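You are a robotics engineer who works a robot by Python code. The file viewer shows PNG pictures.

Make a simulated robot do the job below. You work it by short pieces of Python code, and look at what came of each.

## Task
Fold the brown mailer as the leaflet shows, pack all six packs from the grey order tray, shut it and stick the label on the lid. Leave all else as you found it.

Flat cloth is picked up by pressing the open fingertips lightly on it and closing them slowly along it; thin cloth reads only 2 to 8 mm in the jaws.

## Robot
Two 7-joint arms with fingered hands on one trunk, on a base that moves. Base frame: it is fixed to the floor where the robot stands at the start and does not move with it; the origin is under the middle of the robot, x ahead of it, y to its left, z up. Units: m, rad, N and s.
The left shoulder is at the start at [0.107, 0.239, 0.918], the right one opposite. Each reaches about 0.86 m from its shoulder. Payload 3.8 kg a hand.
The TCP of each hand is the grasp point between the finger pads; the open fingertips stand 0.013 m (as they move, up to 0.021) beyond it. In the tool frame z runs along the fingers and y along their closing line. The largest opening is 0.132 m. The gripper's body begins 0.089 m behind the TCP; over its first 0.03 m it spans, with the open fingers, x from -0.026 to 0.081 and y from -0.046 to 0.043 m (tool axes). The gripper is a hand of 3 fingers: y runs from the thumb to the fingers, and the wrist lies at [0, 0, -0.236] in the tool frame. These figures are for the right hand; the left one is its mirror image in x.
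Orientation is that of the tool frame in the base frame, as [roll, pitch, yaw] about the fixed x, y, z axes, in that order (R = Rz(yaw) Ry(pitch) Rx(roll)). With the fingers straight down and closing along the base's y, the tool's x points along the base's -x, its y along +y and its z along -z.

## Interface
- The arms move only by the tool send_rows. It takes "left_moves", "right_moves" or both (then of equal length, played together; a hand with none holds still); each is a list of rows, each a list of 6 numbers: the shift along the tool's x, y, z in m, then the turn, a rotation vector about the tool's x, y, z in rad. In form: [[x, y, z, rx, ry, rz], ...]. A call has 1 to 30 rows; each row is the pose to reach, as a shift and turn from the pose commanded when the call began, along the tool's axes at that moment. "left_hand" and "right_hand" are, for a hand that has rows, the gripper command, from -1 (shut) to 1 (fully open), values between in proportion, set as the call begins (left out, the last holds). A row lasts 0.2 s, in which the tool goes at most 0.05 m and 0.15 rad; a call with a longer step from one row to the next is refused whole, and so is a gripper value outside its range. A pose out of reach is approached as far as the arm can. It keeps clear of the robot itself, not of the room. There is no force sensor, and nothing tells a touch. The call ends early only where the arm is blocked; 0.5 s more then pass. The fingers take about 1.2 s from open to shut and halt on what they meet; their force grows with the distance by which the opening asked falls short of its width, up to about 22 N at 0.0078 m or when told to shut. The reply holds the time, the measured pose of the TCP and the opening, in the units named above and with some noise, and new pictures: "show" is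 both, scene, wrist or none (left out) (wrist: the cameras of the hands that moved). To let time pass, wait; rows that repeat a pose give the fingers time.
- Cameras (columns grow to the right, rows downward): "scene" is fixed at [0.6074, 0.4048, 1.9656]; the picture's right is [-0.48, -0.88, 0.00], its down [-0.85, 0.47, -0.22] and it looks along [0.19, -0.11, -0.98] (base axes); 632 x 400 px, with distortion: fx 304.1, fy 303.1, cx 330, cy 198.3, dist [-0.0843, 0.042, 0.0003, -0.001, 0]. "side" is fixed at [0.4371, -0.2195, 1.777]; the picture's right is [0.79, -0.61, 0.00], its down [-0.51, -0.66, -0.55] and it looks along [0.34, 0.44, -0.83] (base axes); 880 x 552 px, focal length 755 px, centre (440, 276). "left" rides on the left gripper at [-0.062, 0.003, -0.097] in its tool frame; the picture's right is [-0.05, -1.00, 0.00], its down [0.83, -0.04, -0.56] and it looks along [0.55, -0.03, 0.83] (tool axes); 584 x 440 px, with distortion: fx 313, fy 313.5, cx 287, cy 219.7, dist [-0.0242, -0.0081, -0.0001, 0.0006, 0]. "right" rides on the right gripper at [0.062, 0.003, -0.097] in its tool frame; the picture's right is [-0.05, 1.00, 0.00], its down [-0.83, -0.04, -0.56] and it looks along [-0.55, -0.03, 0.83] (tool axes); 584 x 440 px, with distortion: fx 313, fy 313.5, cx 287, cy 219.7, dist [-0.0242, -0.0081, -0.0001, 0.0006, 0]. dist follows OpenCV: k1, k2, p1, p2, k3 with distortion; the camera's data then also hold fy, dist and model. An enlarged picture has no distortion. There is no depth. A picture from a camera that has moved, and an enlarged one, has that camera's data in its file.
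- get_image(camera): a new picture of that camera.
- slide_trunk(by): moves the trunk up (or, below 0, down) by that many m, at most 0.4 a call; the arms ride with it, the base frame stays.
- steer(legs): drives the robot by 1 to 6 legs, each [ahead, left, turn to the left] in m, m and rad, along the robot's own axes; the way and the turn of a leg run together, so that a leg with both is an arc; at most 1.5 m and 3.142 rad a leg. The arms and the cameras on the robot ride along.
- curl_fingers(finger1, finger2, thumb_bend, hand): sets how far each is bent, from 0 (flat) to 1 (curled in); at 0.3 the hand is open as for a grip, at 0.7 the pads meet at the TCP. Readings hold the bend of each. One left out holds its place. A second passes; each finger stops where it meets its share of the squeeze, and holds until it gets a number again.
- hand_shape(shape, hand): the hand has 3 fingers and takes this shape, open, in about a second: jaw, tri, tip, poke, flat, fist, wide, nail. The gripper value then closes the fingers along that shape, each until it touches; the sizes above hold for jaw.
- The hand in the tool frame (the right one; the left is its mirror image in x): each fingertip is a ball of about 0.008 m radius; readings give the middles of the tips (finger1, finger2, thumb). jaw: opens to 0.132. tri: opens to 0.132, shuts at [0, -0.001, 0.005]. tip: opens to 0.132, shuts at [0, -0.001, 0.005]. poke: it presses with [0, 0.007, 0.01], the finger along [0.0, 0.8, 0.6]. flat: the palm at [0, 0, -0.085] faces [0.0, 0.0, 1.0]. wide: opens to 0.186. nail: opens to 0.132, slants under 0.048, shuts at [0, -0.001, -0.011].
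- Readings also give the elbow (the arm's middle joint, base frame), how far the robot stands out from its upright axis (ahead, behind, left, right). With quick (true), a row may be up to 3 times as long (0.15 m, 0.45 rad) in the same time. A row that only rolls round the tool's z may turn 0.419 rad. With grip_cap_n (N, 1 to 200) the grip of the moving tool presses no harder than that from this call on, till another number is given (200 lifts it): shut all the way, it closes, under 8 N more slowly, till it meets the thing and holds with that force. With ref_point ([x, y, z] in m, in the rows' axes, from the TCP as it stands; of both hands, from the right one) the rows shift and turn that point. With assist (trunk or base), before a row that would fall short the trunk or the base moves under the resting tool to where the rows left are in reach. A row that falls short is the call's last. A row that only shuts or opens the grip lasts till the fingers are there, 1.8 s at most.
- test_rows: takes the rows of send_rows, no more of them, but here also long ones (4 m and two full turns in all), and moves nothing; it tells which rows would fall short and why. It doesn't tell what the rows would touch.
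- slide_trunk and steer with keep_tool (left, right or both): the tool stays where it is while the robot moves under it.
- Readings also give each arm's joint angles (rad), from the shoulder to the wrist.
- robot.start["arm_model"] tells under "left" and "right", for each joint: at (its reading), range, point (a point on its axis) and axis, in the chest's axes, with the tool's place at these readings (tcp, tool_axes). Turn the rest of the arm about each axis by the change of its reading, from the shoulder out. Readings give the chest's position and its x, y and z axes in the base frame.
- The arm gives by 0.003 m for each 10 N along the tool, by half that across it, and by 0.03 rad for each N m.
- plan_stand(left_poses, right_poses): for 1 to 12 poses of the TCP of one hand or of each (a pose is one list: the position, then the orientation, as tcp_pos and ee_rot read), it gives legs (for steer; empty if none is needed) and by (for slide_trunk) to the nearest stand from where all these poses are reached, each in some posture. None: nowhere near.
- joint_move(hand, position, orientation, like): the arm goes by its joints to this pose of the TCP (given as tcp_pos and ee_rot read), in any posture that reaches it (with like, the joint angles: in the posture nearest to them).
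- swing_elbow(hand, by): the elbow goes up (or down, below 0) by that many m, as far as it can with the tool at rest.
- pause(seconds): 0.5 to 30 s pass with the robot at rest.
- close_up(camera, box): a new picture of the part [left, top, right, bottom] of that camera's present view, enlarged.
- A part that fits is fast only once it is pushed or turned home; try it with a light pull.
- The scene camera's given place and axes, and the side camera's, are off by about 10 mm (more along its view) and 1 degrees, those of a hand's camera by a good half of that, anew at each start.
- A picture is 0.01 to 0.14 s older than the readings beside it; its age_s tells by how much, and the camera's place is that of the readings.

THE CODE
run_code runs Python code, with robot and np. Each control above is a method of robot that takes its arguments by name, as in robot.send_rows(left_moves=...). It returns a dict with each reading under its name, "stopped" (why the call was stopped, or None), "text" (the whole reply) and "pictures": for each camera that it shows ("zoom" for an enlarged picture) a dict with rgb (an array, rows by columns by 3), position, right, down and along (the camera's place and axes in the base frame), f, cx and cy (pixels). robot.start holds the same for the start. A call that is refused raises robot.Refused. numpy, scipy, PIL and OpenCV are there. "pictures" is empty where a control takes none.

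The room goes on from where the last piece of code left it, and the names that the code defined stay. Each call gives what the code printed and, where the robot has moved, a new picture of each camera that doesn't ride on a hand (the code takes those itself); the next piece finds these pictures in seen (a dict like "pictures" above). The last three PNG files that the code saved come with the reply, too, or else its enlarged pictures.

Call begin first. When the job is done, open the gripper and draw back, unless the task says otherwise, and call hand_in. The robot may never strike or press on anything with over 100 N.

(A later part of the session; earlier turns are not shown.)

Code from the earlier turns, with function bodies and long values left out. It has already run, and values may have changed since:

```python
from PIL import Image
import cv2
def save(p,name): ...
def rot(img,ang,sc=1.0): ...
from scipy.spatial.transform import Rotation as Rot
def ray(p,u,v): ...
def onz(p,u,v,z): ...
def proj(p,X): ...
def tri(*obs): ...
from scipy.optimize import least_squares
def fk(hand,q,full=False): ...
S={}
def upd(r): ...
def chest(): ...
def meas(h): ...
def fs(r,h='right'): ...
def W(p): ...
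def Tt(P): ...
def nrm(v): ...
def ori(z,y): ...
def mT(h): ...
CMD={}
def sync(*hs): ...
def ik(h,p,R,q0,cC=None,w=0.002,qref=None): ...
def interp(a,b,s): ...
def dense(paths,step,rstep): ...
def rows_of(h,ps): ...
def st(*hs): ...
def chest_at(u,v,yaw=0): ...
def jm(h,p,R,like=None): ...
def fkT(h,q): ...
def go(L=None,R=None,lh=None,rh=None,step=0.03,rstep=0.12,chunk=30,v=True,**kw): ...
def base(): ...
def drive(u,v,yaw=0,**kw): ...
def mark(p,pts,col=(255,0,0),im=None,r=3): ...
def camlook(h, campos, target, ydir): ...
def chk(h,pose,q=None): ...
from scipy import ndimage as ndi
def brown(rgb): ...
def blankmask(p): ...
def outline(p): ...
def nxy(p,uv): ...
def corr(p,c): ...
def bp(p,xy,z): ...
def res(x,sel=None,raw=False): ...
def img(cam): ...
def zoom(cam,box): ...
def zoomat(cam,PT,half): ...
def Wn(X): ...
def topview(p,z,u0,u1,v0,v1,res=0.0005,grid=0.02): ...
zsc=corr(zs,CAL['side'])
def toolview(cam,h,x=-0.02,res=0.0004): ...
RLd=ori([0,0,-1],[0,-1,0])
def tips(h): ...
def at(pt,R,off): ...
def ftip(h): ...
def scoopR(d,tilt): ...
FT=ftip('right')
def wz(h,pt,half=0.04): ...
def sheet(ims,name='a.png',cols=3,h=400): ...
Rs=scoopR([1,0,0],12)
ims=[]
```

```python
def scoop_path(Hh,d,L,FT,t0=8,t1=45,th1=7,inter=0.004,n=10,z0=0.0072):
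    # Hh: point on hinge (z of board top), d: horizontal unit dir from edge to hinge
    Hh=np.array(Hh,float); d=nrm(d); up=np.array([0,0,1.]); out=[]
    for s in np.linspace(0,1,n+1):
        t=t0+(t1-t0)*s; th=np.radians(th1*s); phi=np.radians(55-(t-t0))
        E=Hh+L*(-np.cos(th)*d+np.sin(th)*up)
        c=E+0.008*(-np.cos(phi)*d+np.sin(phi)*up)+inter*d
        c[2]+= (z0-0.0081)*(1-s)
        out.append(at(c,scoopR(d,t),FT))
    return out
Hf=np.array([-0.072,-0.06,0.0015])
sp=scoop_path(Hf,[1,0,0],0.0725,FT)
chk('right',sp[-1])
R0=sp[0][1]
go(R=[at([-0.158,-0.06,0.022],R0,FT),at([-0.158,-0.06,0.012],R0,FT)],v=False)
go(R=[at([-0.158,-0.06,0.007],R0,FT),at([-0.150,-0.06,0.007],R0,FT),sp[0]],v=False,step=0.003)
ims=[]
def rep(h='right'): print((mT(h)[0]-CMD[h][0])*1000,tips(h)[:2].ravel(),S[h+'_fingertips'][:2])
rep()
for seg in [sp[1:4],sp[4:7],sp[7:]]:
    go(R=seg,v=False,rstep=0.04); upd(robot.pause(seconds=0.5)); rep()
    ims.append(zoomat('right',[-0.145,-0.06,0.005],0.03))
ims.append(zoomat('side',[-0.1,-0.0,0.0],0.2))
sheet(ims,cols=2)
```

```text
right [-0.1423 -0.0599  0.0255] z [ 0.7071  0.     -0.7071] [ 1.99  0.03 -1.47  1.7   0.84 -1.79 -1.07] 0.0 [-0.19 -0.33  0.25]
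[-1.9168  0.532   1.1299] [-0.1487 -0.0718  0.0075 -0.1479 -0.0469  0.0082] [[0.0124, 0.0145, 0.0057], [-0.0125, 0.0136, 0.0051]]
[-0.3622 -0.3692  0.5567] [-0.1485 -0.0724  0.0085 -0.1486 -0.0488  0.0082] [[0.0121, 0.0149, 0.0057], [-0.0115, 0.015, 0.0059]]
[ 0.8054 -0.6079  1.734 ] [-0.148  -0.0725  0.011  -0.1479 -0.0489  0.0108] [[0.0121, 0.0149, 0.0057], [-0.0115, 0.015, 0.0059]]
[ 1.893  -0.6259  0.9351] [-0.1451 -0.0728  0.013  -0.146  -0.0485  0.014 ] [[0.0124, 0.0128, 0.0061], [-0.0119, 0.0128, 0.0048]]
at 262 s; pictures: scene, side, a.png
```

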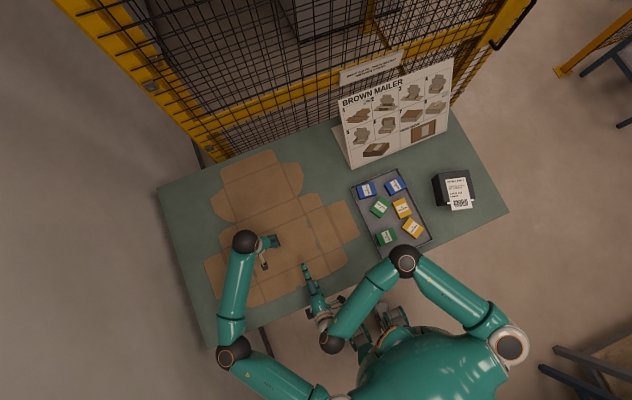

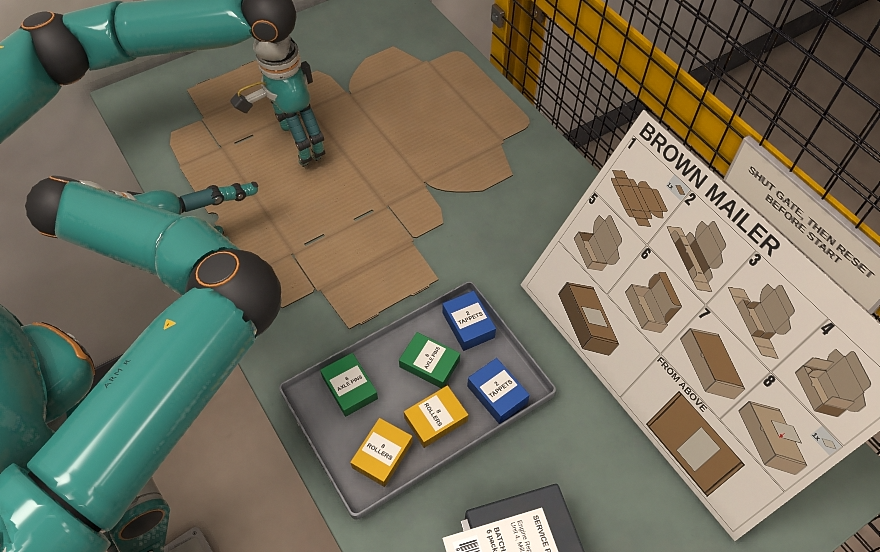

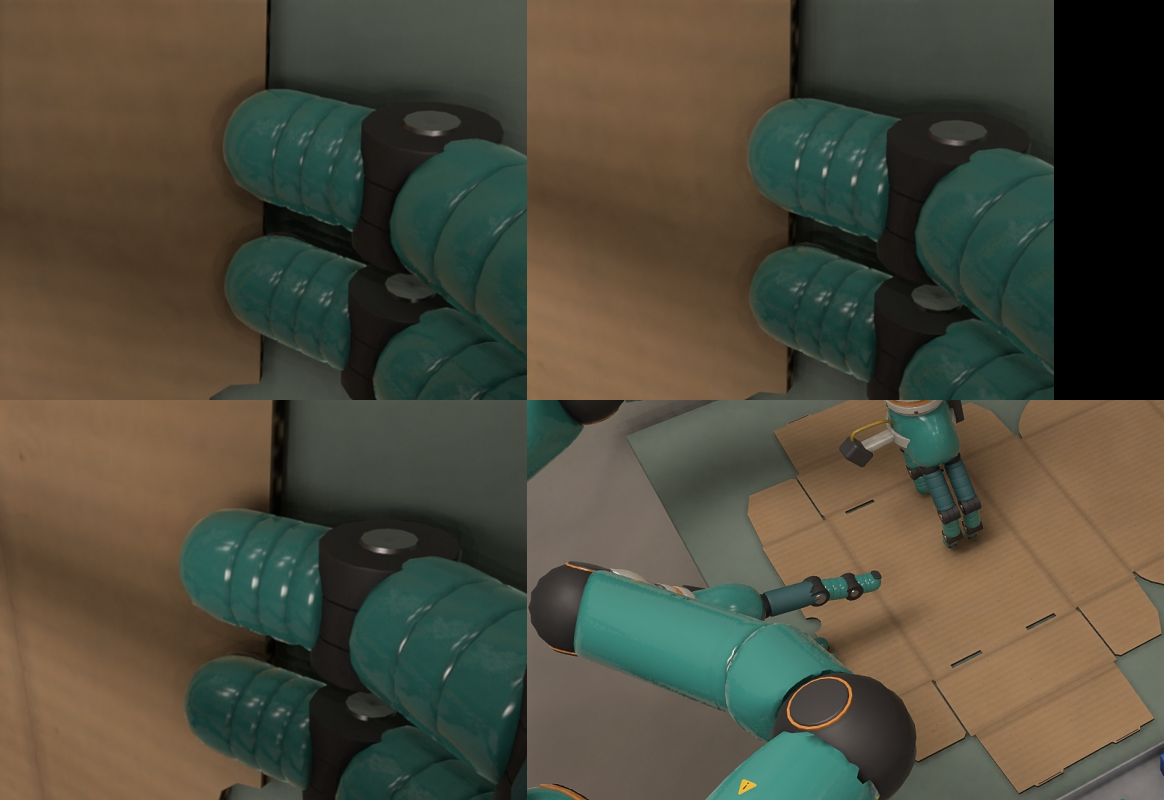

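```python
Rs=scoopR([1,0,0],25)
go(R=[at([-0.15,-0.07,0.08],Rs,FT),at([-0.15,-0.2,0.16],scoopR([0.8,0.6,0],25),FT)])
go(L=(np.array([0.035,0.05,0.011]),RLd),v=False)
go(L=(np.array([-0.075,0.05,0.011]),RLd),step=0.012)
r=drive(-0.65,-0.22,keep_tool='left')
z=zoomat('scene',[0,0,0],0.35); Image.fromarray(topview(z,0.0015,-0.3,0.32,-0.34,0.34,res=0.0007)).save('a.png')
```

```text
R p [-0.1396 -0.1945  0.1708] err [ 2.9793 -0.1355  0.7199] rerr [ 0.004 -0.     0.003] w 0.0772 q [2.011, 0.745, -1.016, 2.093, 1.487, -1.583, -1.986] elb [-0.17 -0.55  0.32]
L p [-0.075   0.0468  0.0155] err [-0.0465 -3.244   4.5   ] rerr [-0.007 -0.003  0.007] w 0.0653 q [1.29, 1.309, -0.778, 1.906, 1.529, -1.676, -0.686] elb [-0.29  0.26  0.22]
stopped None base [-0.6489 -0.2196  0.003 ] [0.623, 0.28, 0.507, 0.369]
L p [-0.076   0.0494  0.0155] err [-0.9784 -0.615   4.5   ] rerr [-0.006  0.002  0.004] w 0.0657 q [1.473, 1.049, -0.876, 1.438, 1.426, -1.717, -0.892] elb [-0.32  0.21  0.21]
R p [-0.2403 -0.1761  0.1716] err [0. 0. 0.] rerr [0. 0. 0.] w 0.0772 q [2.002, 0.744, -1.021, 2.093, 1.482, -1.58, -1.984] elb [-0.27 -0.53  0.32]
at 270 s; pictures: scene, side, a.png
```

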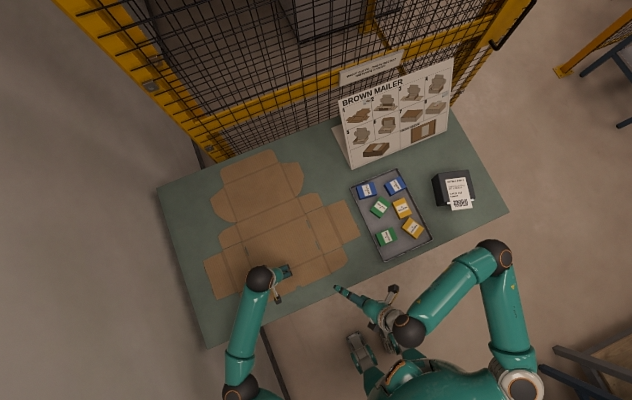

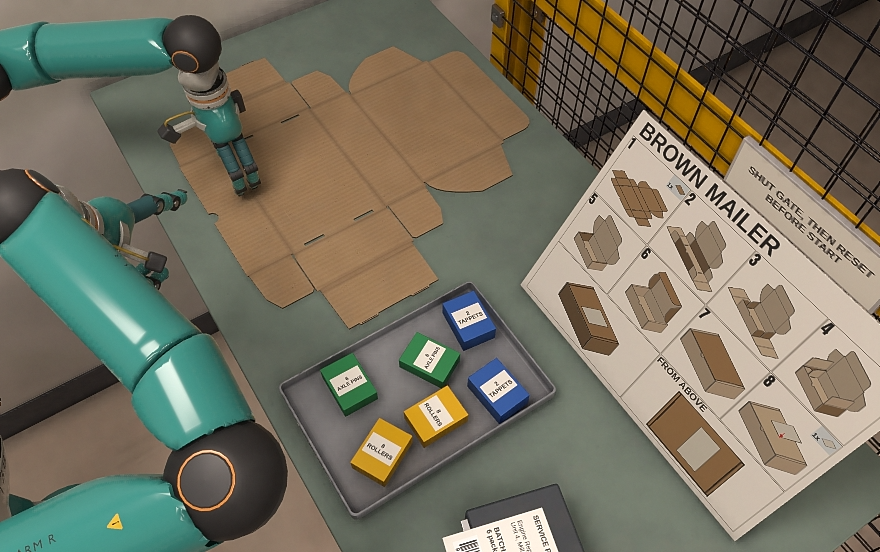

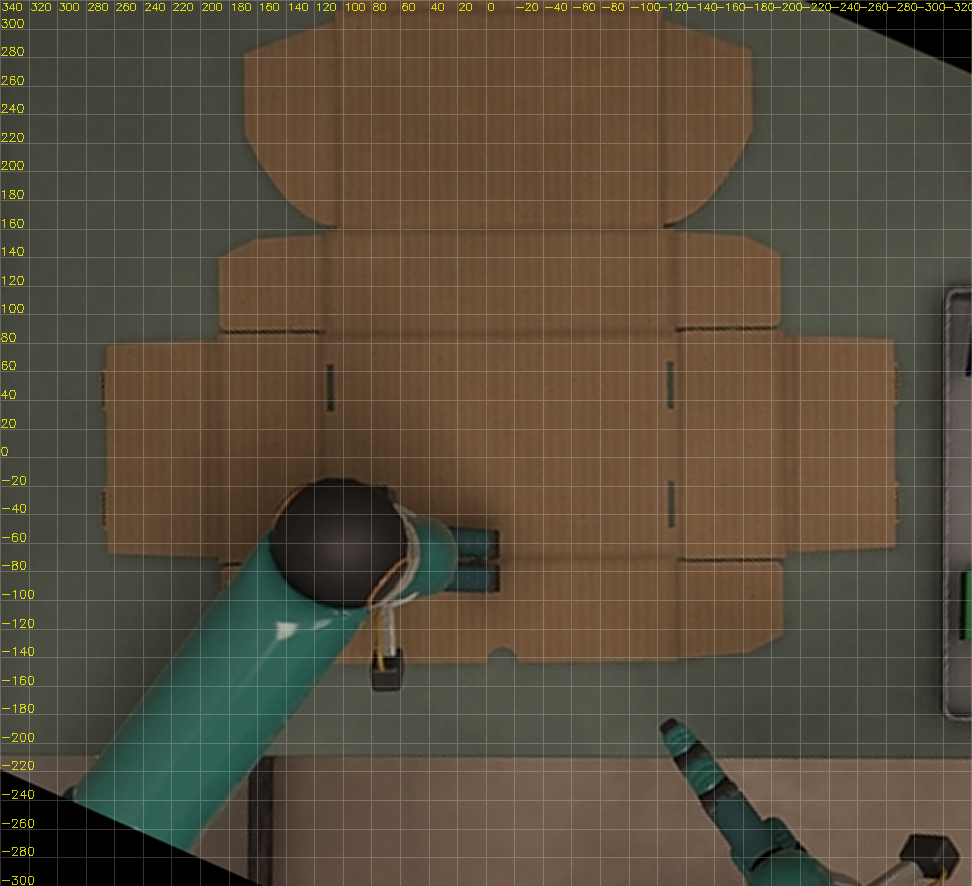

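```python
go(L=(np.array([-0.075,0.05,0.04]),RLd),v=False)
go(L=(np.array([0.0,-0.01,0.04]),RLd),lh=1.0,v=False); upd(robot.pause(seconds=0.7))
for z in [0.018,0.015,0.0125]:
    go(L=(np.array([0.0,-0.01,z]),RLd),v=False); upd(robot.pause(seconds=0.5))
    print(z,(mT('left')[0]-CMD['left'][0])*1000,tips('left')[:,2],S['left_width'],S['left_fingertips'])
go(L=(np.array([-0.03,-0.01,0.0125]),RLd),step=0.006)
def top(cam='scene',z=0.0015,name='a.png',box=(-0.3,0.32,-0.34,0.34),res=0.0007):
    p=zoomat(cam,[(box[0]+box[1])/2,(box[2]+box[3])/2,0],(box[1]-box[0])*0.62); Image.fromarray(topview(p,z,*box,res=res)).save(name); return p
top()
```

```text
0.018 [-1.99    0.5915  6.    ] [0.0191 0.0196 0.0197] 0.1313 [[-0.0115, 0.0739, 0.0053], [0.0125, 0.0739, 0.0048], [0.0, -0.0752, 0.0039]]
0.015 [-2.0937 -0.5217  5.9   ] [0.016  0.0165 0.0166] 0.1313 [[-0.0115, 0.0739, 0.0053], [0.0125, 0.0739, 0.0048], [0.0, -0.0752, 0.0039]]
0.0125 [-1.99    0.5915  4.7   ] [0.0123 0.0128 0.0129] 0.1313 [[-0.0115, 0.0739, 0.0053], [0.0125, 0.0739, 0.0048], [0.0, -0.0752, 0.0039]]
L p [-0.0306 -0.0109  0.0172] err [-0.5687 -0.8973  4.7   ] rerr [-0.006 -0.     0.004] w 0.1313 q [1.593, 0.826, -0.906, 1.175, 1.347, -1.735, -0.927] elb [-0.29  0.14  0.21]
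at 278 s; pictures: scene, side, a.png
```

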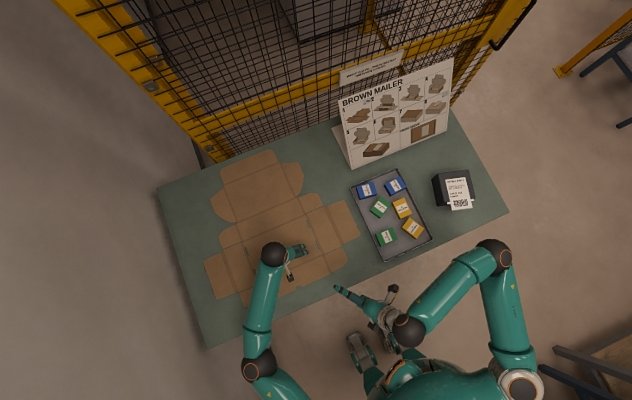

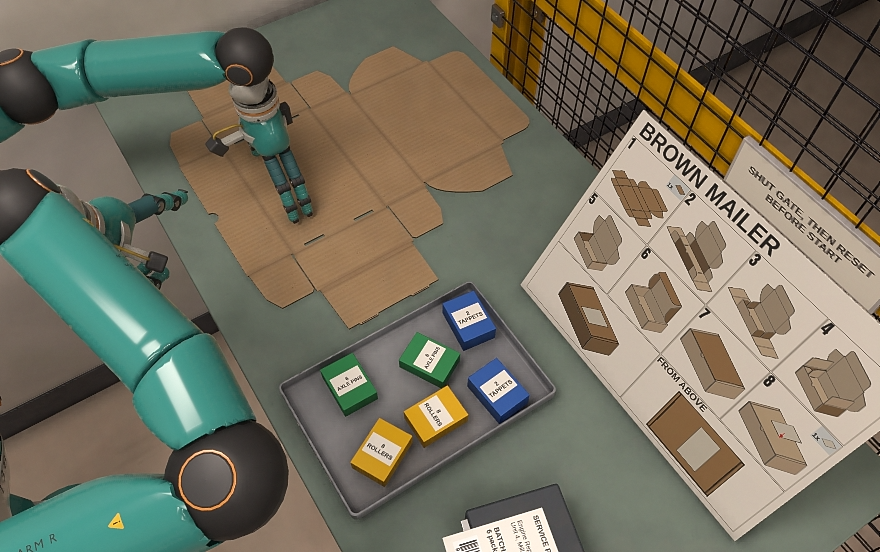

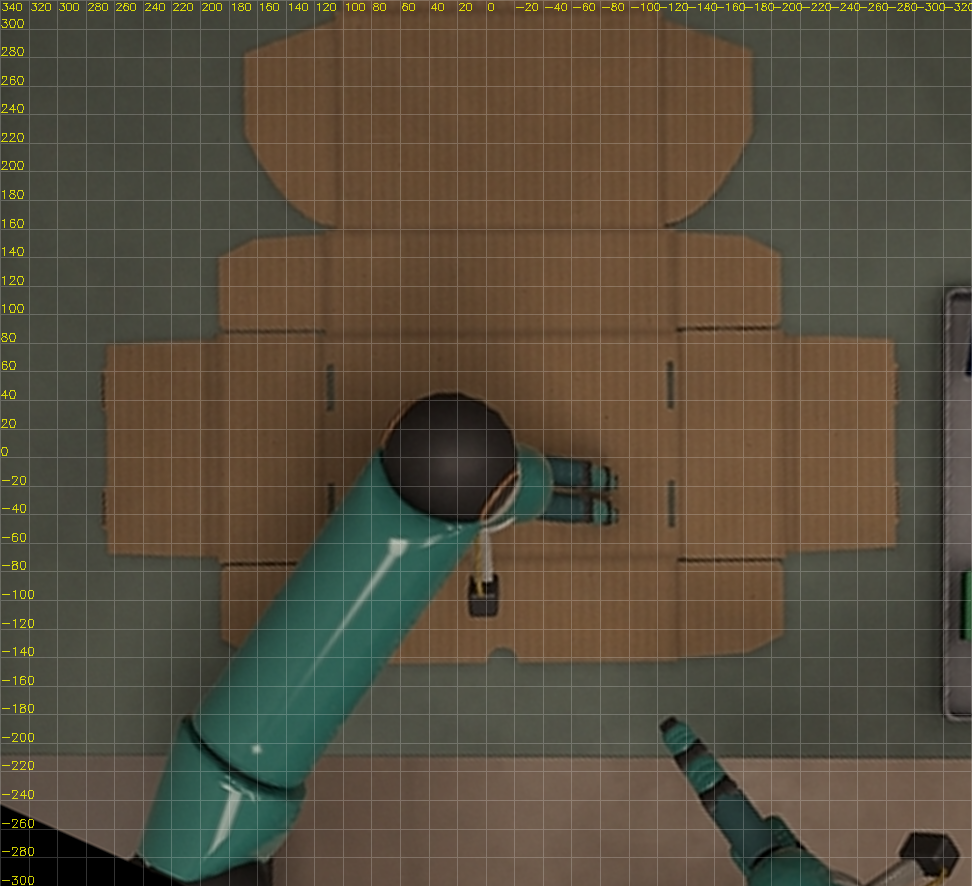

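```python
def sync(*hs,n=4):
    hs=hs or('left','right'); acc={h:[] for h in hs}
    for i in range(n):
        upd(robot.pause(seconds=0.5))
        for h in hs: acc[h].append(mT(h))
    for h in hs: CMD[h]=(np.mean([a[0] for a in acc[h]],0),Rot.from_matrix([a[1] for a in acc[h]]).mean().as_matrix())
go(L=(np.array([0.0,-0.01,0.02]),RLd),v=False); sync()
for z in [0.02,0.015,0.013,0.011,0.009,0.009,0.011,0.013,0.02]:
    go(L=(np.array([0.0,-0.01,z]),RLd),v=False); upd(robot.pause(seconds=0.5))
    print(z,(mT('left')[0]-CMD['left'][0])*1000,tips('left')[:,2],S['left_width'],S['left_fingertips'])
```

```text
0.02 [-0.4169 -2.4834  2.3   ] [0.0174 0.0179 0.018 ] 0.1313 [[-0.0115, 0.0739, 0.0053], [0.0125, 0.0739, 0.0048], [0.0, -0.0752, 0.0039]]
0.015 [ 0.0766 -1.2358  1.3   ] [0.0114 0.0119 0.012 ] 0.1313 [[-0.0115, 0.0739, 0.0053], [0.0125, 0.0739, 0.0048], [0.0, -0.0752, 0.0039]]
0.013 [ 0.6917 -1.383   3.3   ] [0.0114 0.0119 0.012 ] 0.1313 [[-0.0115, 0.0739, 0.0053], [0.0125, 0.0739, 0.0048], [0.0, -0.0752, 0.0039]]
0.011 [-0.1742 -2.9642  3.4   ] [0.0095 0.0099 0.0102] 0.1313 [[-0.0115, 0.0739, 0.0053], [0.0125, 0.0739, 0.0048], [0.0, -0.0752, 0.0039]]
0.009 [-0.326  -2.3751  4.3   ] [0.0083 0.0089 0.0091] 0.1314 [[-0.0115, 0.0739, 0.0053], [0.0125, 0.0739, 0.0048], [0.0, -0.0752, 0.0039]]
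0.009 [-0.326  -2.3751  4.3   ] [0.0083 0.0089 0.0091] 0.1311 [[-0.0115, 0.0739, 0.0053], [0.0125, 0.0739, 0.0048], [0.0, -0.0752, 0.0039]]
0.011 [-0.4256 -2.3838  2.9   ] [0.0089 0.0095 0.0097] 0.132 [[-0.0115, 0.0739, 0.0053], [0.0125, 0.0739, 0.0048], [0.0, -0.0752, 0.0039]]
0.013 [ 0.2237 -0.6207  2.7   ] [0.0109 0.0114 0.0113] 0.132 [[-0.0115, 0.0739, 0.0053], [0.0125, 0.0739, 0.0048], [0.0, -0.0752, 0.0039]]
0.02 [ 0.0853 -1.3355  0.8   ] [0.016  0.0165 0.0164] 0.132 [[-0.0115, 0.0739, 0.0053], [0.0125, 0.0739, 0.0048], [0.0, -0.0752, 0.0039]]
at 290 s; pictures: scene, side
```

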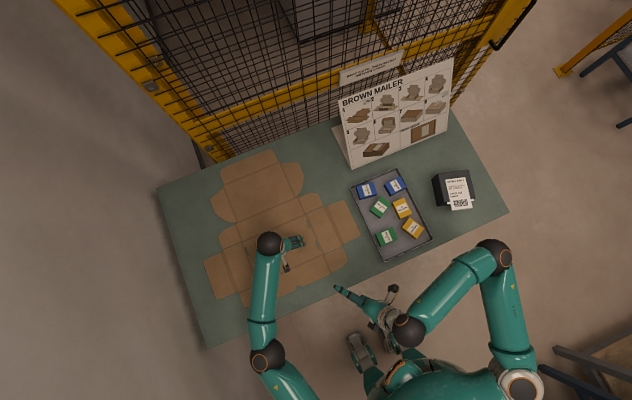

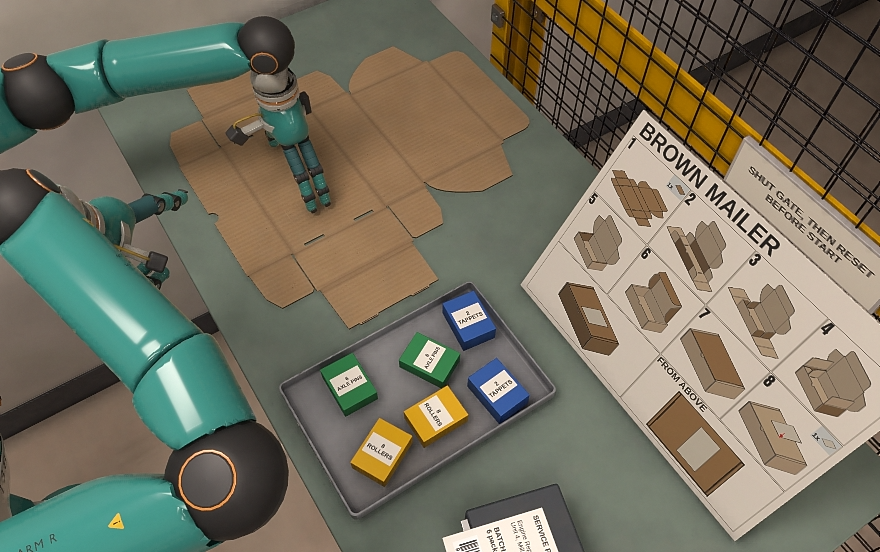

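```python
def fix(*hs,k=0.5):
    for h in hs or('left','right'):
        p,R=mT(h); CMD[h]=interp(CMD[h],(p,R),k)
CMD['left']=(CMD['left'][0]+[0,-0.0015,0.0013],CMD['left'][1])
go(L=(np.array([0.03,-0.01,0.02]),RLd),v=False)
go(L=(np.array([0.03,-0.01,0.0105]),RLd),step=0.004)
go(L=(np.array([-0.02,-0.01,0.0105]),RLd),step=0.008)
top()
```

```text
L p [ 0.0303 -0.0082  0.013 ] err [0.3268 1.8041 2.5   ] rerr [-0.001 -0.003  0.002] w 0.132 q [1.742, 0.611, -0.946, 0.623, 1.276, -1.662, -1.22] elb [-0.26  0.07  0.23]
L p [-0.0206 -0.009   0.0125] err [-0.5938  0.9765  2.    ] rerr [-0.001 -0.004  0.002] w 0.1319 q [1.616, 0.806, -0.939, 1.108, 1.347, -1.709, -0.962] elb [-0.28  0.14  0.21]
at 293 s; pictures: scene, side, a.png
```

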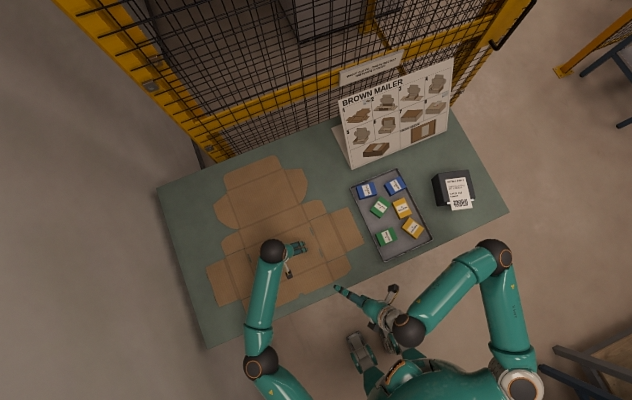

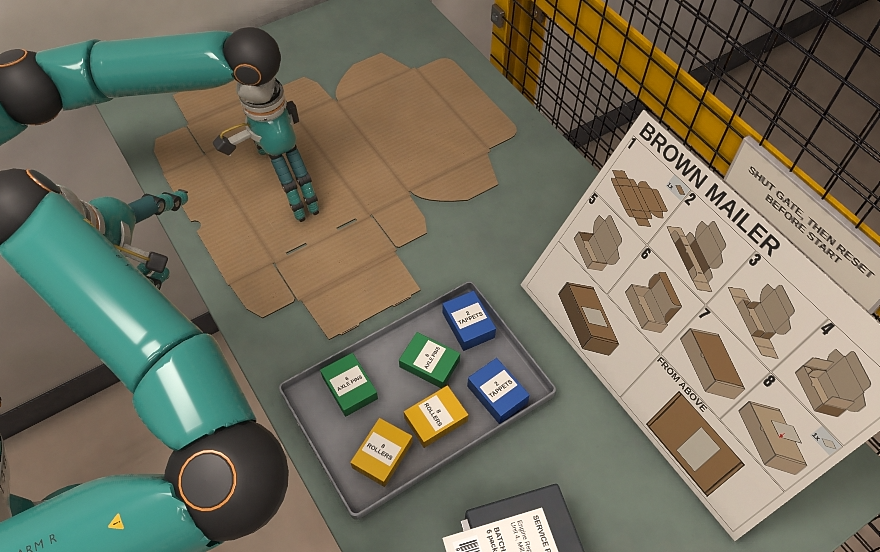

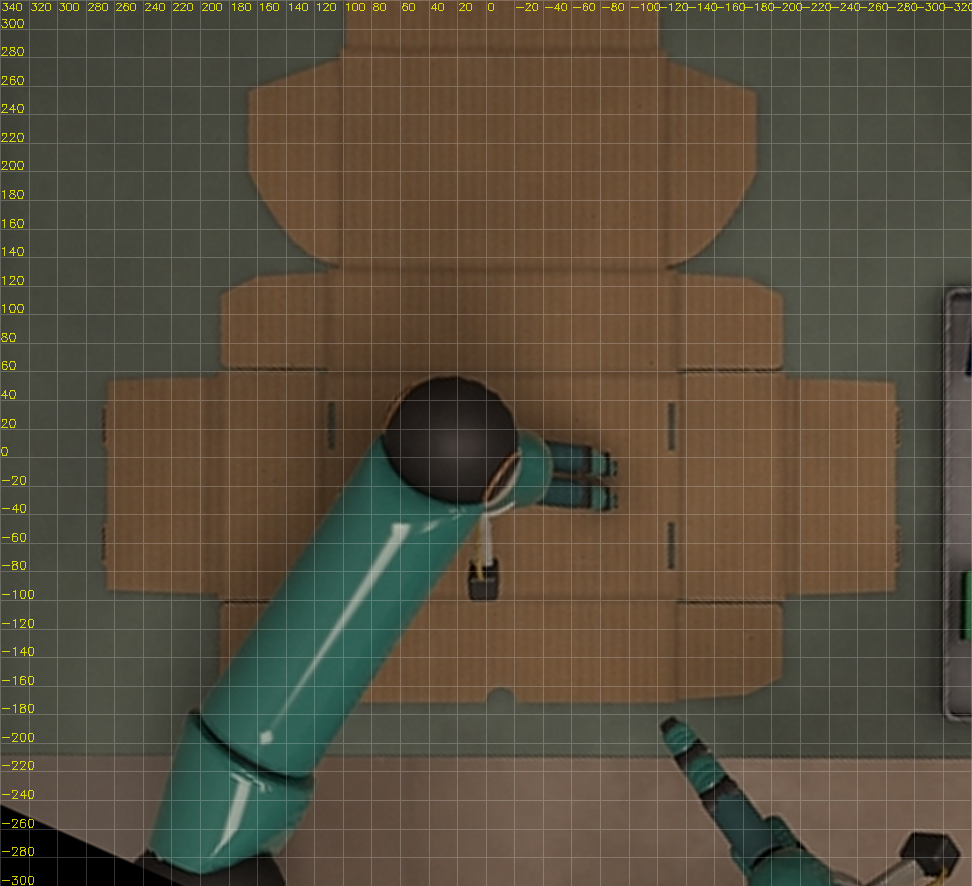

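```python
# blank template (box frame, origin base centre), from the first top view
C0=np.array([0.0062,-0.0103]); Y0=-0.003
def R2(a): return np.array([[np.cos(a),-np.sin(a)],[np.sin(a),np.cos(a)]])
tv=topview(zsc,0.0015,-0.2,0.42,-0.32,0.30,res=0.0005,grid=0)
b,f=brown(tv); m=(b>0.06)&(f.sum(2)>170); lab,n=ndi.label(m); m=lab==lab[840,620]
TSDF=(ndi.distance_transform_edt(~m)-ndi.distance_transform_edt(m))*0.0005
def tsdf(xy):
    w=xy@R2(Y0).T+C0
    return ndi.map_coordinates(TSDF,[(0.42-w[:,0])/0.0005,(0.30-w[:,1])/0.0005],order=1,mode='nearest')
def edgepts(p,seed):
    b,f=brown(p['rgb']); m=(b>0.065)&(f.sum(2)>90)&(f[...,2]>0.33*f[...,0])&(f[...,2]<0.68*f[...,0])
    m=ndi.binary_opening(m,iterations=1)
    gr=(b<0.01)&(f[...,2]>0.72*f[...,1])&(f[...,0]>0.75*f[...,1])&(f.sum(2)>60)
    e=m&~ndi.binary_erosion(m)&ndi.binary_dilation(gr,iterations=3)
    v,u=np.nonzero(e); return np.stack([u,v],1).astype(float)
def findflat(ps,g):
    X=np.vstack([Tt(bp(p,nxy(p,edgepts(p,None)),0.8835))[:,:2] for p in ps])
    x=np.array(g,float)
    for sc in(0.02,0.005,0.0012):
        x=least_squares(lambda x:tsdf((X-x[:2])@R2(x[2]))+0.0004,x,loss='cauchy',f_scale=sc,x_scale=[0.01,0.01,0.05]).x
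    d=abs(tsdf((X-x[:2])@R2(x[2]))); print('box',x,'inl',(d<0.0015).sum(),len(d)); return x
def two(c=None,half=0.33):
    c=[BOX[0]+0.05,BOX[1],0] if c is None else c
    return [zoomat('side',c,half),zoomat('scene',c,half)]
BOX=np.array([-0.022,-0.01,0.0]); BOX=findflat(two(),BOX)
for i in range(3):
    need=BOX[0]+0.103
    if need<0.006: break
    u0=min(BOX[0]+0.05,0.02)
    go(L=[(CMD['left'][0]+[0,0,0.015],RLd),(np.array([u0,-0.01,0.025]),RLd)],v=False)
    go(L=(np.array([u0,-0.01,0.0095]),RLd),step=0.004,v=False)
    go(L=(np.array([u0-need,-0.01,0.0095]),RLd),step=0.006)
    BOX=findflat(two(),BOX-[need*0.7,0,0])
top(box=(-0.32,0.3,-0.34,0.34))
```

```text
box [-0.0201 -0.0112 -0.0017] inl 2090 3239
L p [-0.0624 -0.0087  0.0128] err [0.5008 1.3467 3.3   ] rerr [-0.002 -0.004  0.001] w 0.1309 q [1.538, 0.913, -0.906, 1.384, 1.382, -1.731, -0.81] elb [-0.3   0.17  0.21]
box [-0.0725 -0.0106 -0.009 ] inl 1781 2998
L p [-0.0521 -0.0089  0.0133] err [0.8729 1.1371 3.8   ] rerr [-0.003 -0.003  0.002] w 0.1321 q [1.548, 0.883, -0.899, 1.321, 1.365, -1.737, -0.846] elb [-0.29  0.16  0.21]
box [-0.0882 -0.0107 -0.007 ] inl 1744 3065
L p [-0.0534 -0.0097  0.0128] err [-0.3613  0.3268  3.3   ] rerr [-0.003 -0.005  0.001] w 0.1321 q [1.548, 0.883, -0.911, 1.318, 1.37, -1.728, -0.848] elb [-0.29  0.16  0.2 ]
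box [-0.0948 -0.0104 -0.0062] inl 1719 3099
at 306 s; pictures: scene, side, a.png
```

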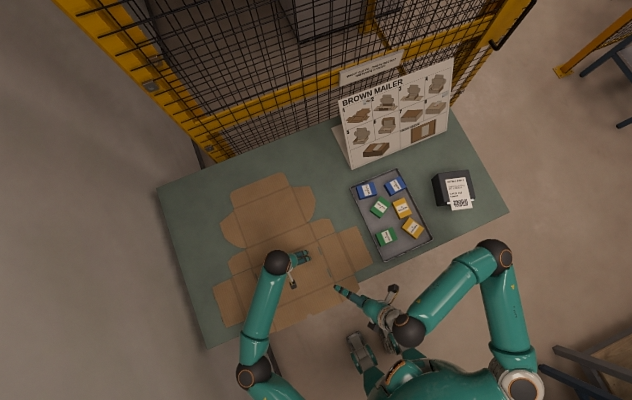

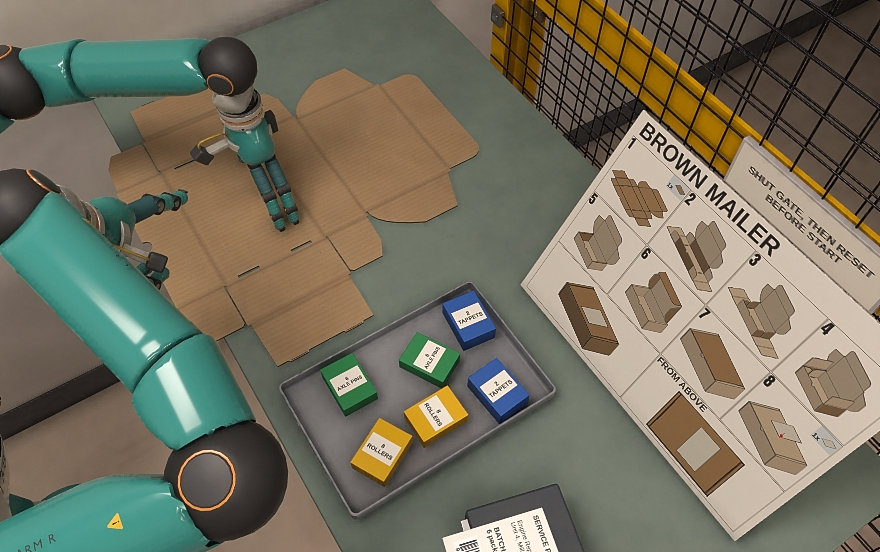

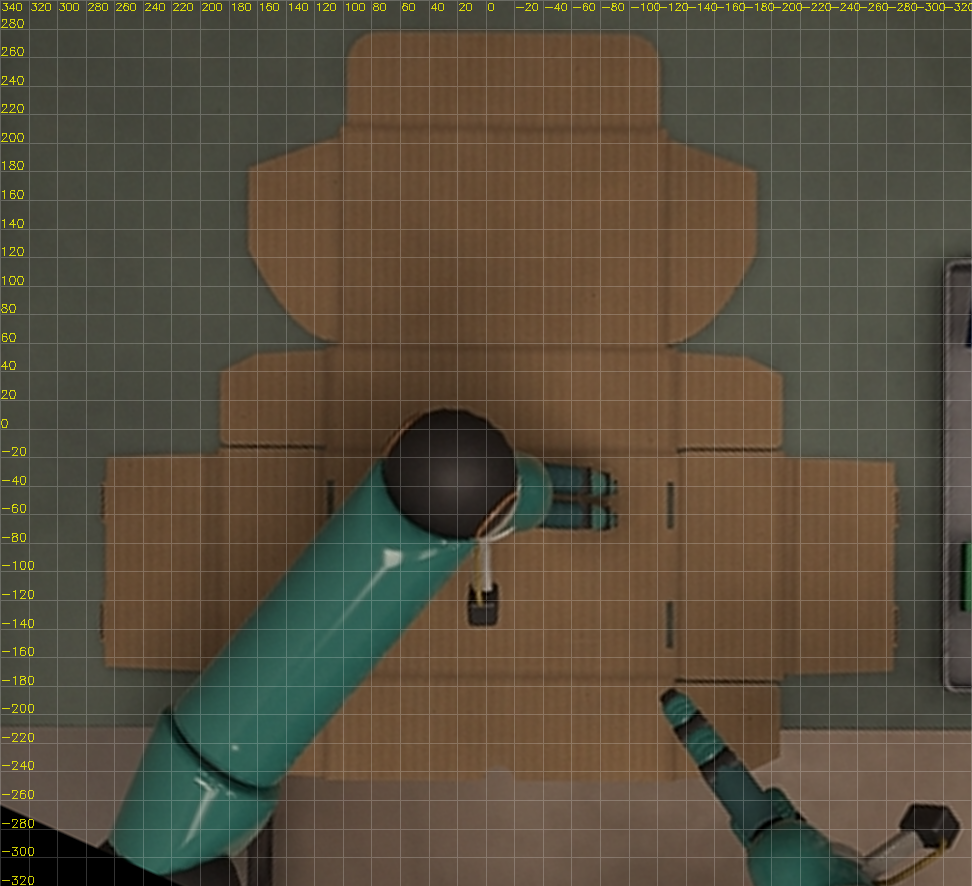

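```python
def B(p):
    p=np.array(p,float); return np.r_[R2(BOX[2])@p[:2]+BOX[:2],p[2]]
def Bd(d):
    d=np.array(d,float); return np.r_[R2(BOX[2])@d[:2],d[2]]
UP=np.array([0,0,1.])
def arc(Hh,d,r,th,off=0.009):
    # hinge point Hh, d = horizontal dir from flat panel toward hinge; ball centre on outer side
    th=np.radians(th); d=nrm(d)
    return np.array(Hh,float)+r*(-np.cos(th)*d+np.sin(th)*UP)+off*(-np.sin(th)*d-np.cos(th)*UP)
go(L=(CMD['left'][0]+[0,0,0.02],RLd),v=False); fix('left')
go(L=(np.array([-0.065,0.05,0.03]),RLd),lh=0.1,v=False); upd(robot.pause(seconds=0.6)); fix('left')
go(L=(np.array([-0.065,0.05,0.0105]),RLd),step=0.005)
Hf=B([-0.0785,-0.07,0.001]); d=Bd([1,0,0]); Rs=scoopR(d,32)
pre=[at([-0.275,-0.08,0.06],Rs,FT),at([-0.275,-0.08,-0.016],Rs,FT)]
for p in pre: chk('right',p)
go(R=pre[0]); fix('right'); go(R=pre[1]); fix('right')
go(R=at(arc(Hf,d,0.058,-6),Rs,FT),step=0.01)
ims=[img('right')]
go(R=[at(arc(Hf,d,0.058,t),Rs,FT) for t in range(0,46,5)]); rep(); ims.append(img('right'))
go(R=[at(arc(Hf,d,0.058,t),Rs,FT) for t in range(50,91,5)]); rep(); ims.append(img('right')); ims+=two(B([0,0,0]),0.2)
sheet(ims)
```

```text
L p [-0.0636  0.0491  0.0145] err [ 1.3967 -0.941   4.    ] rerr [-0.006 -0.003  0.003] w 0.072 q [1.475, 1.012, -0.859, 1.372, 1.395, -1.726, -0.934] elb [-0.32  0.21  0.21]
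right [-0.267  -0.08    0.0711] z [ 0.5299 -0.0033 -0.848 ] [ 2.03  0.2  -1.3   1.85  1.13 -1.8  -1.11] 0.0 [-0.27 -0.35  0.28]
right [-0.267  -0.08   -0.0049] z [ 0.5299 -0.0033 -0.848 ] [ 1.87  0.15 -1.4   1.83  0.95 -1.77 -1.1 ] 0.0 [-0.28 -0.35  0.22]
R p [-0.2687 -0.0801  0.0725] err [-1.6672 -0.1963  1.3602] rerr [-0.002 -0.002  0.001] w 0.0772 q [2.121, 0.223, -1.361, 1.859, 1.206, -1.721, -1.07] elb [-0.28 -0.35  0.31]
R p [-0.2692 -0.0787 -0.0032] err [-2.1961  1.2632  1.6602] rerr [-0.003 -0.003  0.003] w 0.0772 q [2.012, 0.162, -1.501, 1.838, 1.066, -1.649, -1.011] elb [-0.27 -0.34  0.26]
R p [-0.2215 -0.0787 -0.0033] err [ 0.9864  0.714  -0.4265] rerr [-0.002 -0.     0.002] w 0.0772 q [2.0, 0.211, -1.508, 1.737, 1.052, -1.573, -1.138] elb [-0.27 -0.36  0.26]
R p [-0.2135 -0.0805  0.0451] err [-0.3998 -0.9406 -1.6881] rerr [-0.004 -0.     0.002] w 0.0825 q [2.065, 0.253, -1.426, 1.728, 1.134, -1.611, -1.21] elb [-0.27 -0.37  0.29]
[-0.3998 -0.9406 -1.6881] [-0.2245 -0.0927  0.0297 -0.2255 -0.0686  0.0294] [[0.0122, 0.0174, 0.0073], [-0.0119, 0.0185, 0.0069]]
R p [-0.1772 -0.081   0.0686] err [-2.4902 -1.2502 -1.5398] rerr [-0.003  0.002  0.002] w 0.0823 q [2.086, 0.29, -1.396, 1.641, 1.159, -1.583, -1.33] elb [-0.27 -0.38  0.3 ]
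[-2.4902 -1.2502 -1.5398] [-0.1882 -0.0932  0.0532 -0.1892 -0.0691  0.0529] [[0.0122, 0.0174, 0.0073], [-0.0119, 0.0185, 0.0069]]
at 319 s; pictures: scene, side, a.png
```

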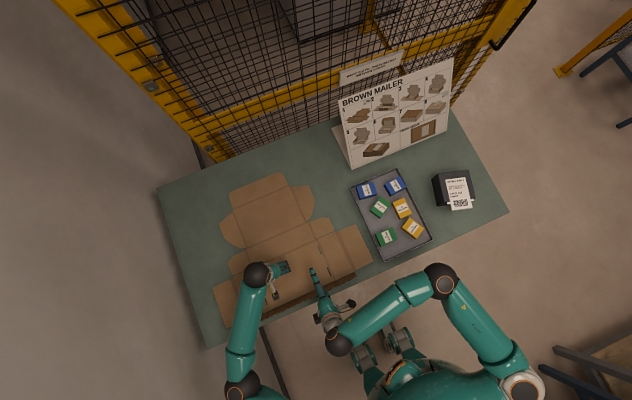

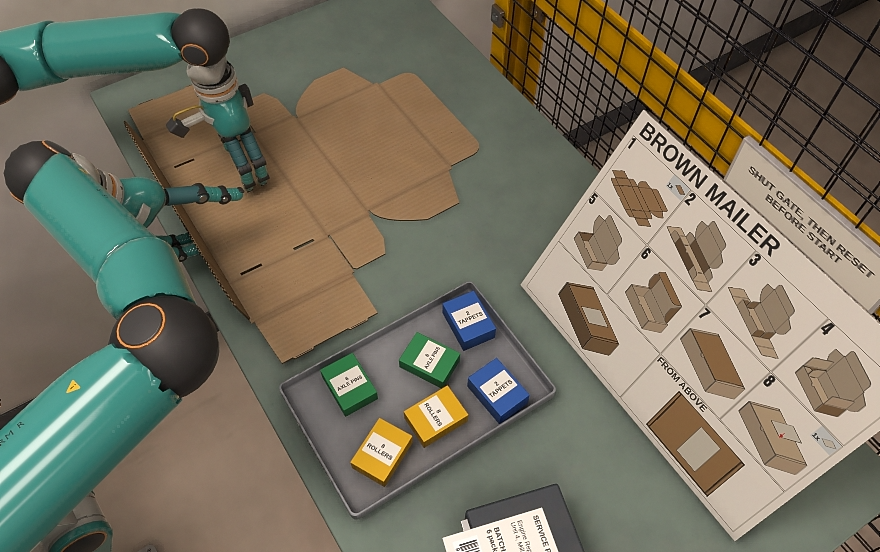

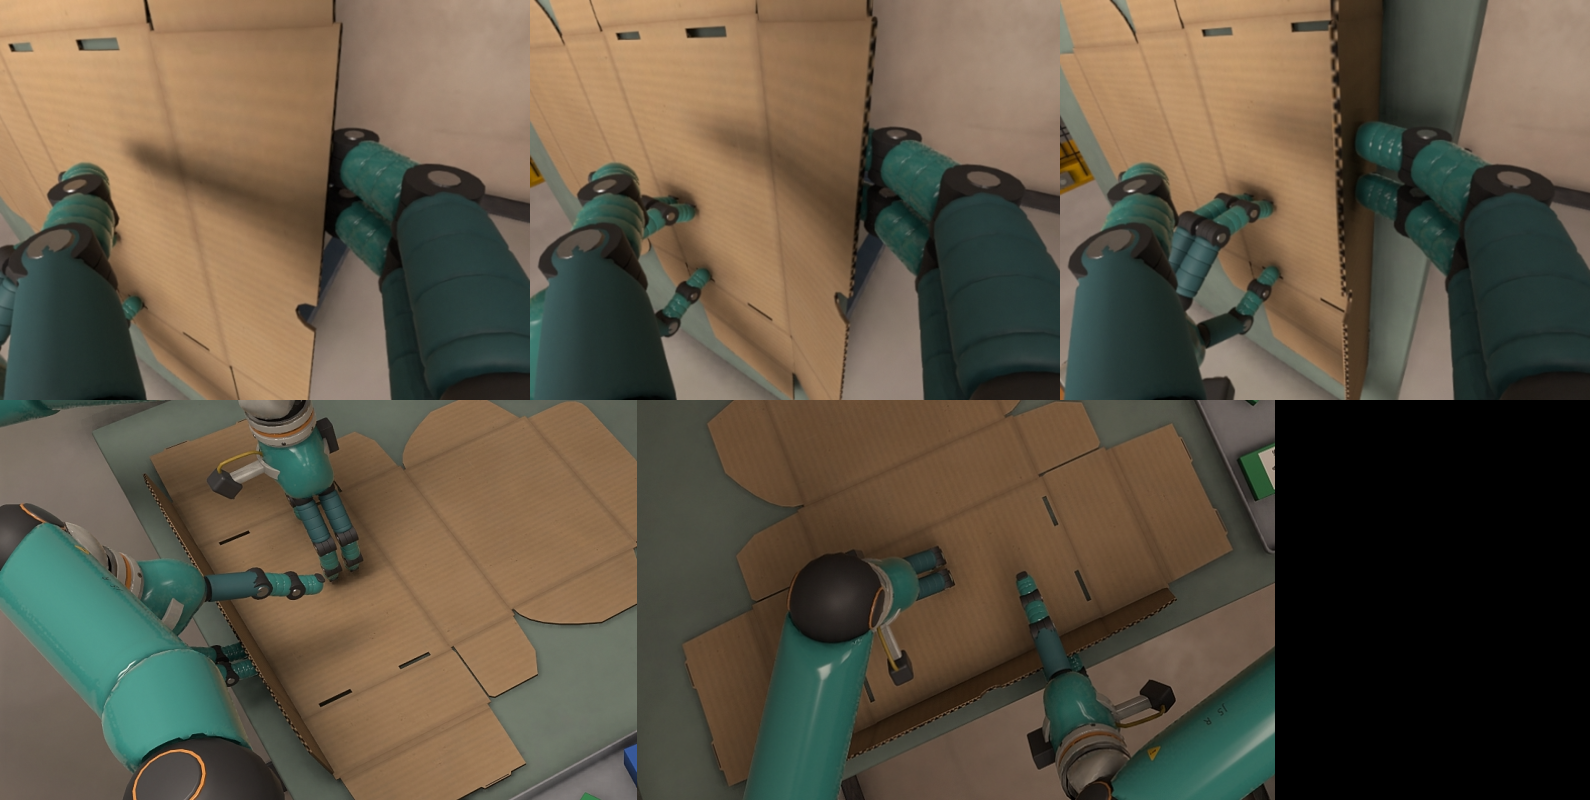

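```python
A_,B_=0.0785,0.1245
def mir(P,s): return [(a,s*b) for a,b in P]
PAN={'base':(None,None,None,[(-A_,B_),(A_,B_),(A_,-B_),(-A_,-B_)]),
'F':('base',(-A_,0),(-1,0),[(-A_,.122),(-.151,.122),(-.151,.011),(-.141,0),(-.151,-.011),(-.151,-.122),(-A_,-.122)]),
'K':('base',(A_,0),(1,0),[(A_,.122),(.1515,.122),(.1515,-.122),(A_,-.122)]),
'lid':('K',(.1515,0),(1,0),[(.1515,.1145),(.304,.1145),(.304,-.1145),(.1515,-.1145)]),
'tuck':('lid',(.304,0),(1,0),[(.304,.11),(.352,.11),(.365,.105),(.371,.092),(.371,-.092),(.365,-.105),(.352,-.11),(.304,-.11)])}
for s,n in((1,'L'),(-1,'R')):
    PAN['eF'+n]=('F',(0,s*.122),(0,s),mir([(-.082,.122),(-.082,.193),(-.0855,.1965),(-.134,.1965),(-.146,.172),(-.149,.122)],s))
    PAN['eK'+n]=('K',(0,s*.122),(0,s),mir([(.082,.122),(.082,.193),(.0855,.1965),(.134,.1965),(.146,.172),(.149,.122)],s))
    PAN['S'+n]=('base',(0,s*B_),(0,s),mir([(-.0795,B_),(-.0795,.198),(.0795,.198),(.0795,B_)],s))
    PAN['T'+n]=('S'+n,(0,s*.198),(0,s),mir([(-.076,.198),(-.076,.2045),(.076,.2045),(.076,.198)],s))
    PAN['I'+n]=('T'+n,(0,s*.2045),(0,s),mir([(-.076,.2045),(-.0725,.2755),(.0725,.2755),(.076,.2045)],s))
    PAN['w'+n]=('lid',(0,s*.114),(0,s),mir([(.154,.114),(.160,.133),(.175,.150),(.218,.1775),(.275,.1775),(.297,.114)],s))
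ANG={k:0.0 for k in PAN if k!='base'}
TILT=np.zeros(3)
def frames(ang=None,box=None):
    ang=ANG if ang is None else ang; box=BOX if box is None else box
    T={}; M=np.eye(4); M[:3,:3]=Rot.from_euler('xyz',[TILT[0],TILT[1],box[2]]).as_matrix(); M[:3,3]=[box[0],box[1],0.001+TILT[2]]; T['base']=M
    for k,(par,h,d,_) in PAN.items():
        if par is None: continue
        ax=np.cross([d[0],d[1],0],UP); Rm=Rot.from_rotvec(ax*np.radians(ang[k])).as_matrix(); h3=np.array([h[0],h[1],0])
        M=np.eye(4); M[:3,:3]=Rm; M[:3,3]=h3-Rm@h3; T[k]=T[par]@M
    return T
def PP(k,pt,T=None):
    T=T or frames(); pt=np.atleast_2d(np.array(pt,float)); 
    if pt.shape[1]==2: pt=np.c_[pt,np.zeros(len(pt))]
    X=pt@T[k][:3,:3].T+T[k][:3,3]; return X[0] if len(X)==1 else X
def overlay(p,keys=None,T=None):
    im=p['rgb'].copy(); T=T or frames()
    for k in keys or PAN:
        P=PP(k,PAN[k][3],T); P=np.vstack([P[i]+(P[(i+1)%len(P)]-P[i])*np.linspace(0,1,5)[:,None] for i in range(len(P))])
        ok=(Wn(P)-p['position'])@p['along']>0.02
        uv=proj(p,Wn(P)); xy=(Wn(P)-p['position']); r=np.hypot(xy@p['right'],xy@p['down'])/np.maximum(xy@p['along'],1e-3); ok&=r<1.6
        for i in range(len(P)-1):
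            if ok[i] and ok[i+1]: cv2.line(im,tuple((uv[i]*16).astype(int)),tuple((uv[i+1]*16).astype(int)),(0,255,255),1,cv2.LINE_AA,4)
    return cv2.addWeighted(im,0.6,p['rgb'],0.4,0)
def prep(p):
    if 'gx' in p: return p
    f=p['rgb'].astype(np.float32); g=np.log(cv2.GaussianBlur(f[...,0],(0,0),0.8)+12)
    p['gx']=cv2.Sobel(g,cv2.CV_32F,1,0)/8; p['gy']=cv2.Sobel(g,cv2.CV_32F,0,1)/8
    b,ff=brown(p['rgb']); br=(b>0.065)&(ff[...,2]<0.68*ff[...,0])&(ff[...,2]>0.3*ff[...,0])
    teal=(ff[...,0]<0.68*ff[...,1])
    p['near']=(ndi.binary_dilation(br,iterations=3)&~ndi.binary_dilation(teal,iterations=3)).astype(np.float32); return p
def samples(k):
    P=np.array(PAN[k][3]); out=[];tg=[]
    for i in range(len(P)-(0 if k=='base' else 1)):
        a,b=P[i],P[(i+1)%len(P)]; n=max(1,int(np.linalg.norm(b-a)/0.003))
        for s in (np.arange(n)+.5)/n: out.append(a+(b-a)*s); tg.append(nrm(b-a))
    return np.array(out),np.array(tg)
SMP={k:samples(k) for k in PAN}
def score(ps,keys,T):
    X=np.vstack([PP(k,SMP[k][0],T) for k in keys]); X2=np.vstack([PP(k,SMP[k][0]+0.001*SMP[k][1],T) for k in keys]); tot=0
    for p in ps:
        prep(p); xy=Wn(X)-p['position']; dep=xy@p['along']; ok=(dep>0.02)&(np.hypot(xy@p['right'],xy@p['down'])<1.4*dep)
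        uv=proj(p,Wn(X)); t=proj(p,Wn(X2))-uv; t/=np.linalg.norm(t,axis=1,keepdims=True)+1e-9
        c=[uv[:,1],uv[:,0]]; gx=ndi.map_coordinates(p['gx'],c,order=1); gy=ndi.map_coordinates(p['gy'],c,order=1); nr=ndi.map_coordinates(p['near'],c,order=1)
        g=np.maximum(abs(-t[:,1]*gx+t[:,0]*gy)-0.5*abs(t[:,0]*gx+t[:,1]*gy),0)
        tot+=(np.minimum(g,0.12)*nr*ok).sum()
    return tot
def desc(k): return [k]+[d for c in PAN if PAN[c][0]==k for d in desc(c)]
def scan(ps,k,lo=None,hi=None,keys=None,st=0.5):
    lo=ANG[k]-8 if lo is None else lo; hi=ANG[k]+8 if hi is None else hi
    ths=np.arange(lo,hi+1e-6,st); sc=[score(ps,keys or desc(k),frames({**ANG,k:t})) for t in ths]
    sc=ndi.gaussian_filter1d(sc,0.7/st,mode='nearest'); ANG[k]=float(ths[np.argmax(sc)]); print(k,ANG[k],'q %.1f/%.1f'%(sc.max(),np.median(sc)),end='; ')
def fitbox(ps,keys,rng=0.004):
    global BOX
    from scipy.optimize import minimize
    best=None
    for du in(-rng,0,rng):
        for dv in(-rng,0,rng):
            for dy in(-rng*5,0,rng*5):
                x=BOX+[du,dv,dy]; s=score(ps,keys,frames(box=x))
                if best is None or s>best[0]: best=(s,x)
    x=best[1]; r=minimize(lambda x:-score(ps,keys,frames(box=x)),x,method='Nelder-Mead',options=dict(initial_simplex=np.vstack([x,x+np.diag([0.002,0.002,0.012])]),xatol=1e-4,fatol=0.02,maxfev=150))
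    BOX=r.x; print('BOX',BOX,round(-r.fun,1))
ps=two(B([0,0,0]),0.22); BOX=findflat(ps,BOX); scan(ps,'F',50,110)
go(R=[at(arc(Hf,d,0.058,t),Rs,FT) for t in range(80,29,-10)]); rep()
upd(robot.pause(seconds=2))
ps2=two(B([0,0,0]),0.22)+[img('right')]; scan(ps2,'F',20,100)
sheet([overlay(p) for p in ps2],cols=2,h=500)
```

```text
box [-0.0928 -0.0115  0.0081] inl 1800 3965
F 93.0 q 22.2/9.8; R p [-0.2195 -0.0791  0.0324] err [ 1.0103  0.4023 -0.9456] rerr [0.001 0.003 0.001] w 0.0769 q [2.059, 0.244, -1.447, 1.747, 1.122, -1.6, -1.173] elb [-0.27 -0.36  0.28]
[ 1.0103  0.4023 -0.9456] [-0.2272 -0.091   0.0209 -0.2271 -0.0666  0.021 ] [[0.012, 0.0126, 0.0057], [-0.0124, 0.0126, 0.0056]]
F 42.5 q 27.9/6.9;
at 322 s; pictures: scene, side, a.png
```

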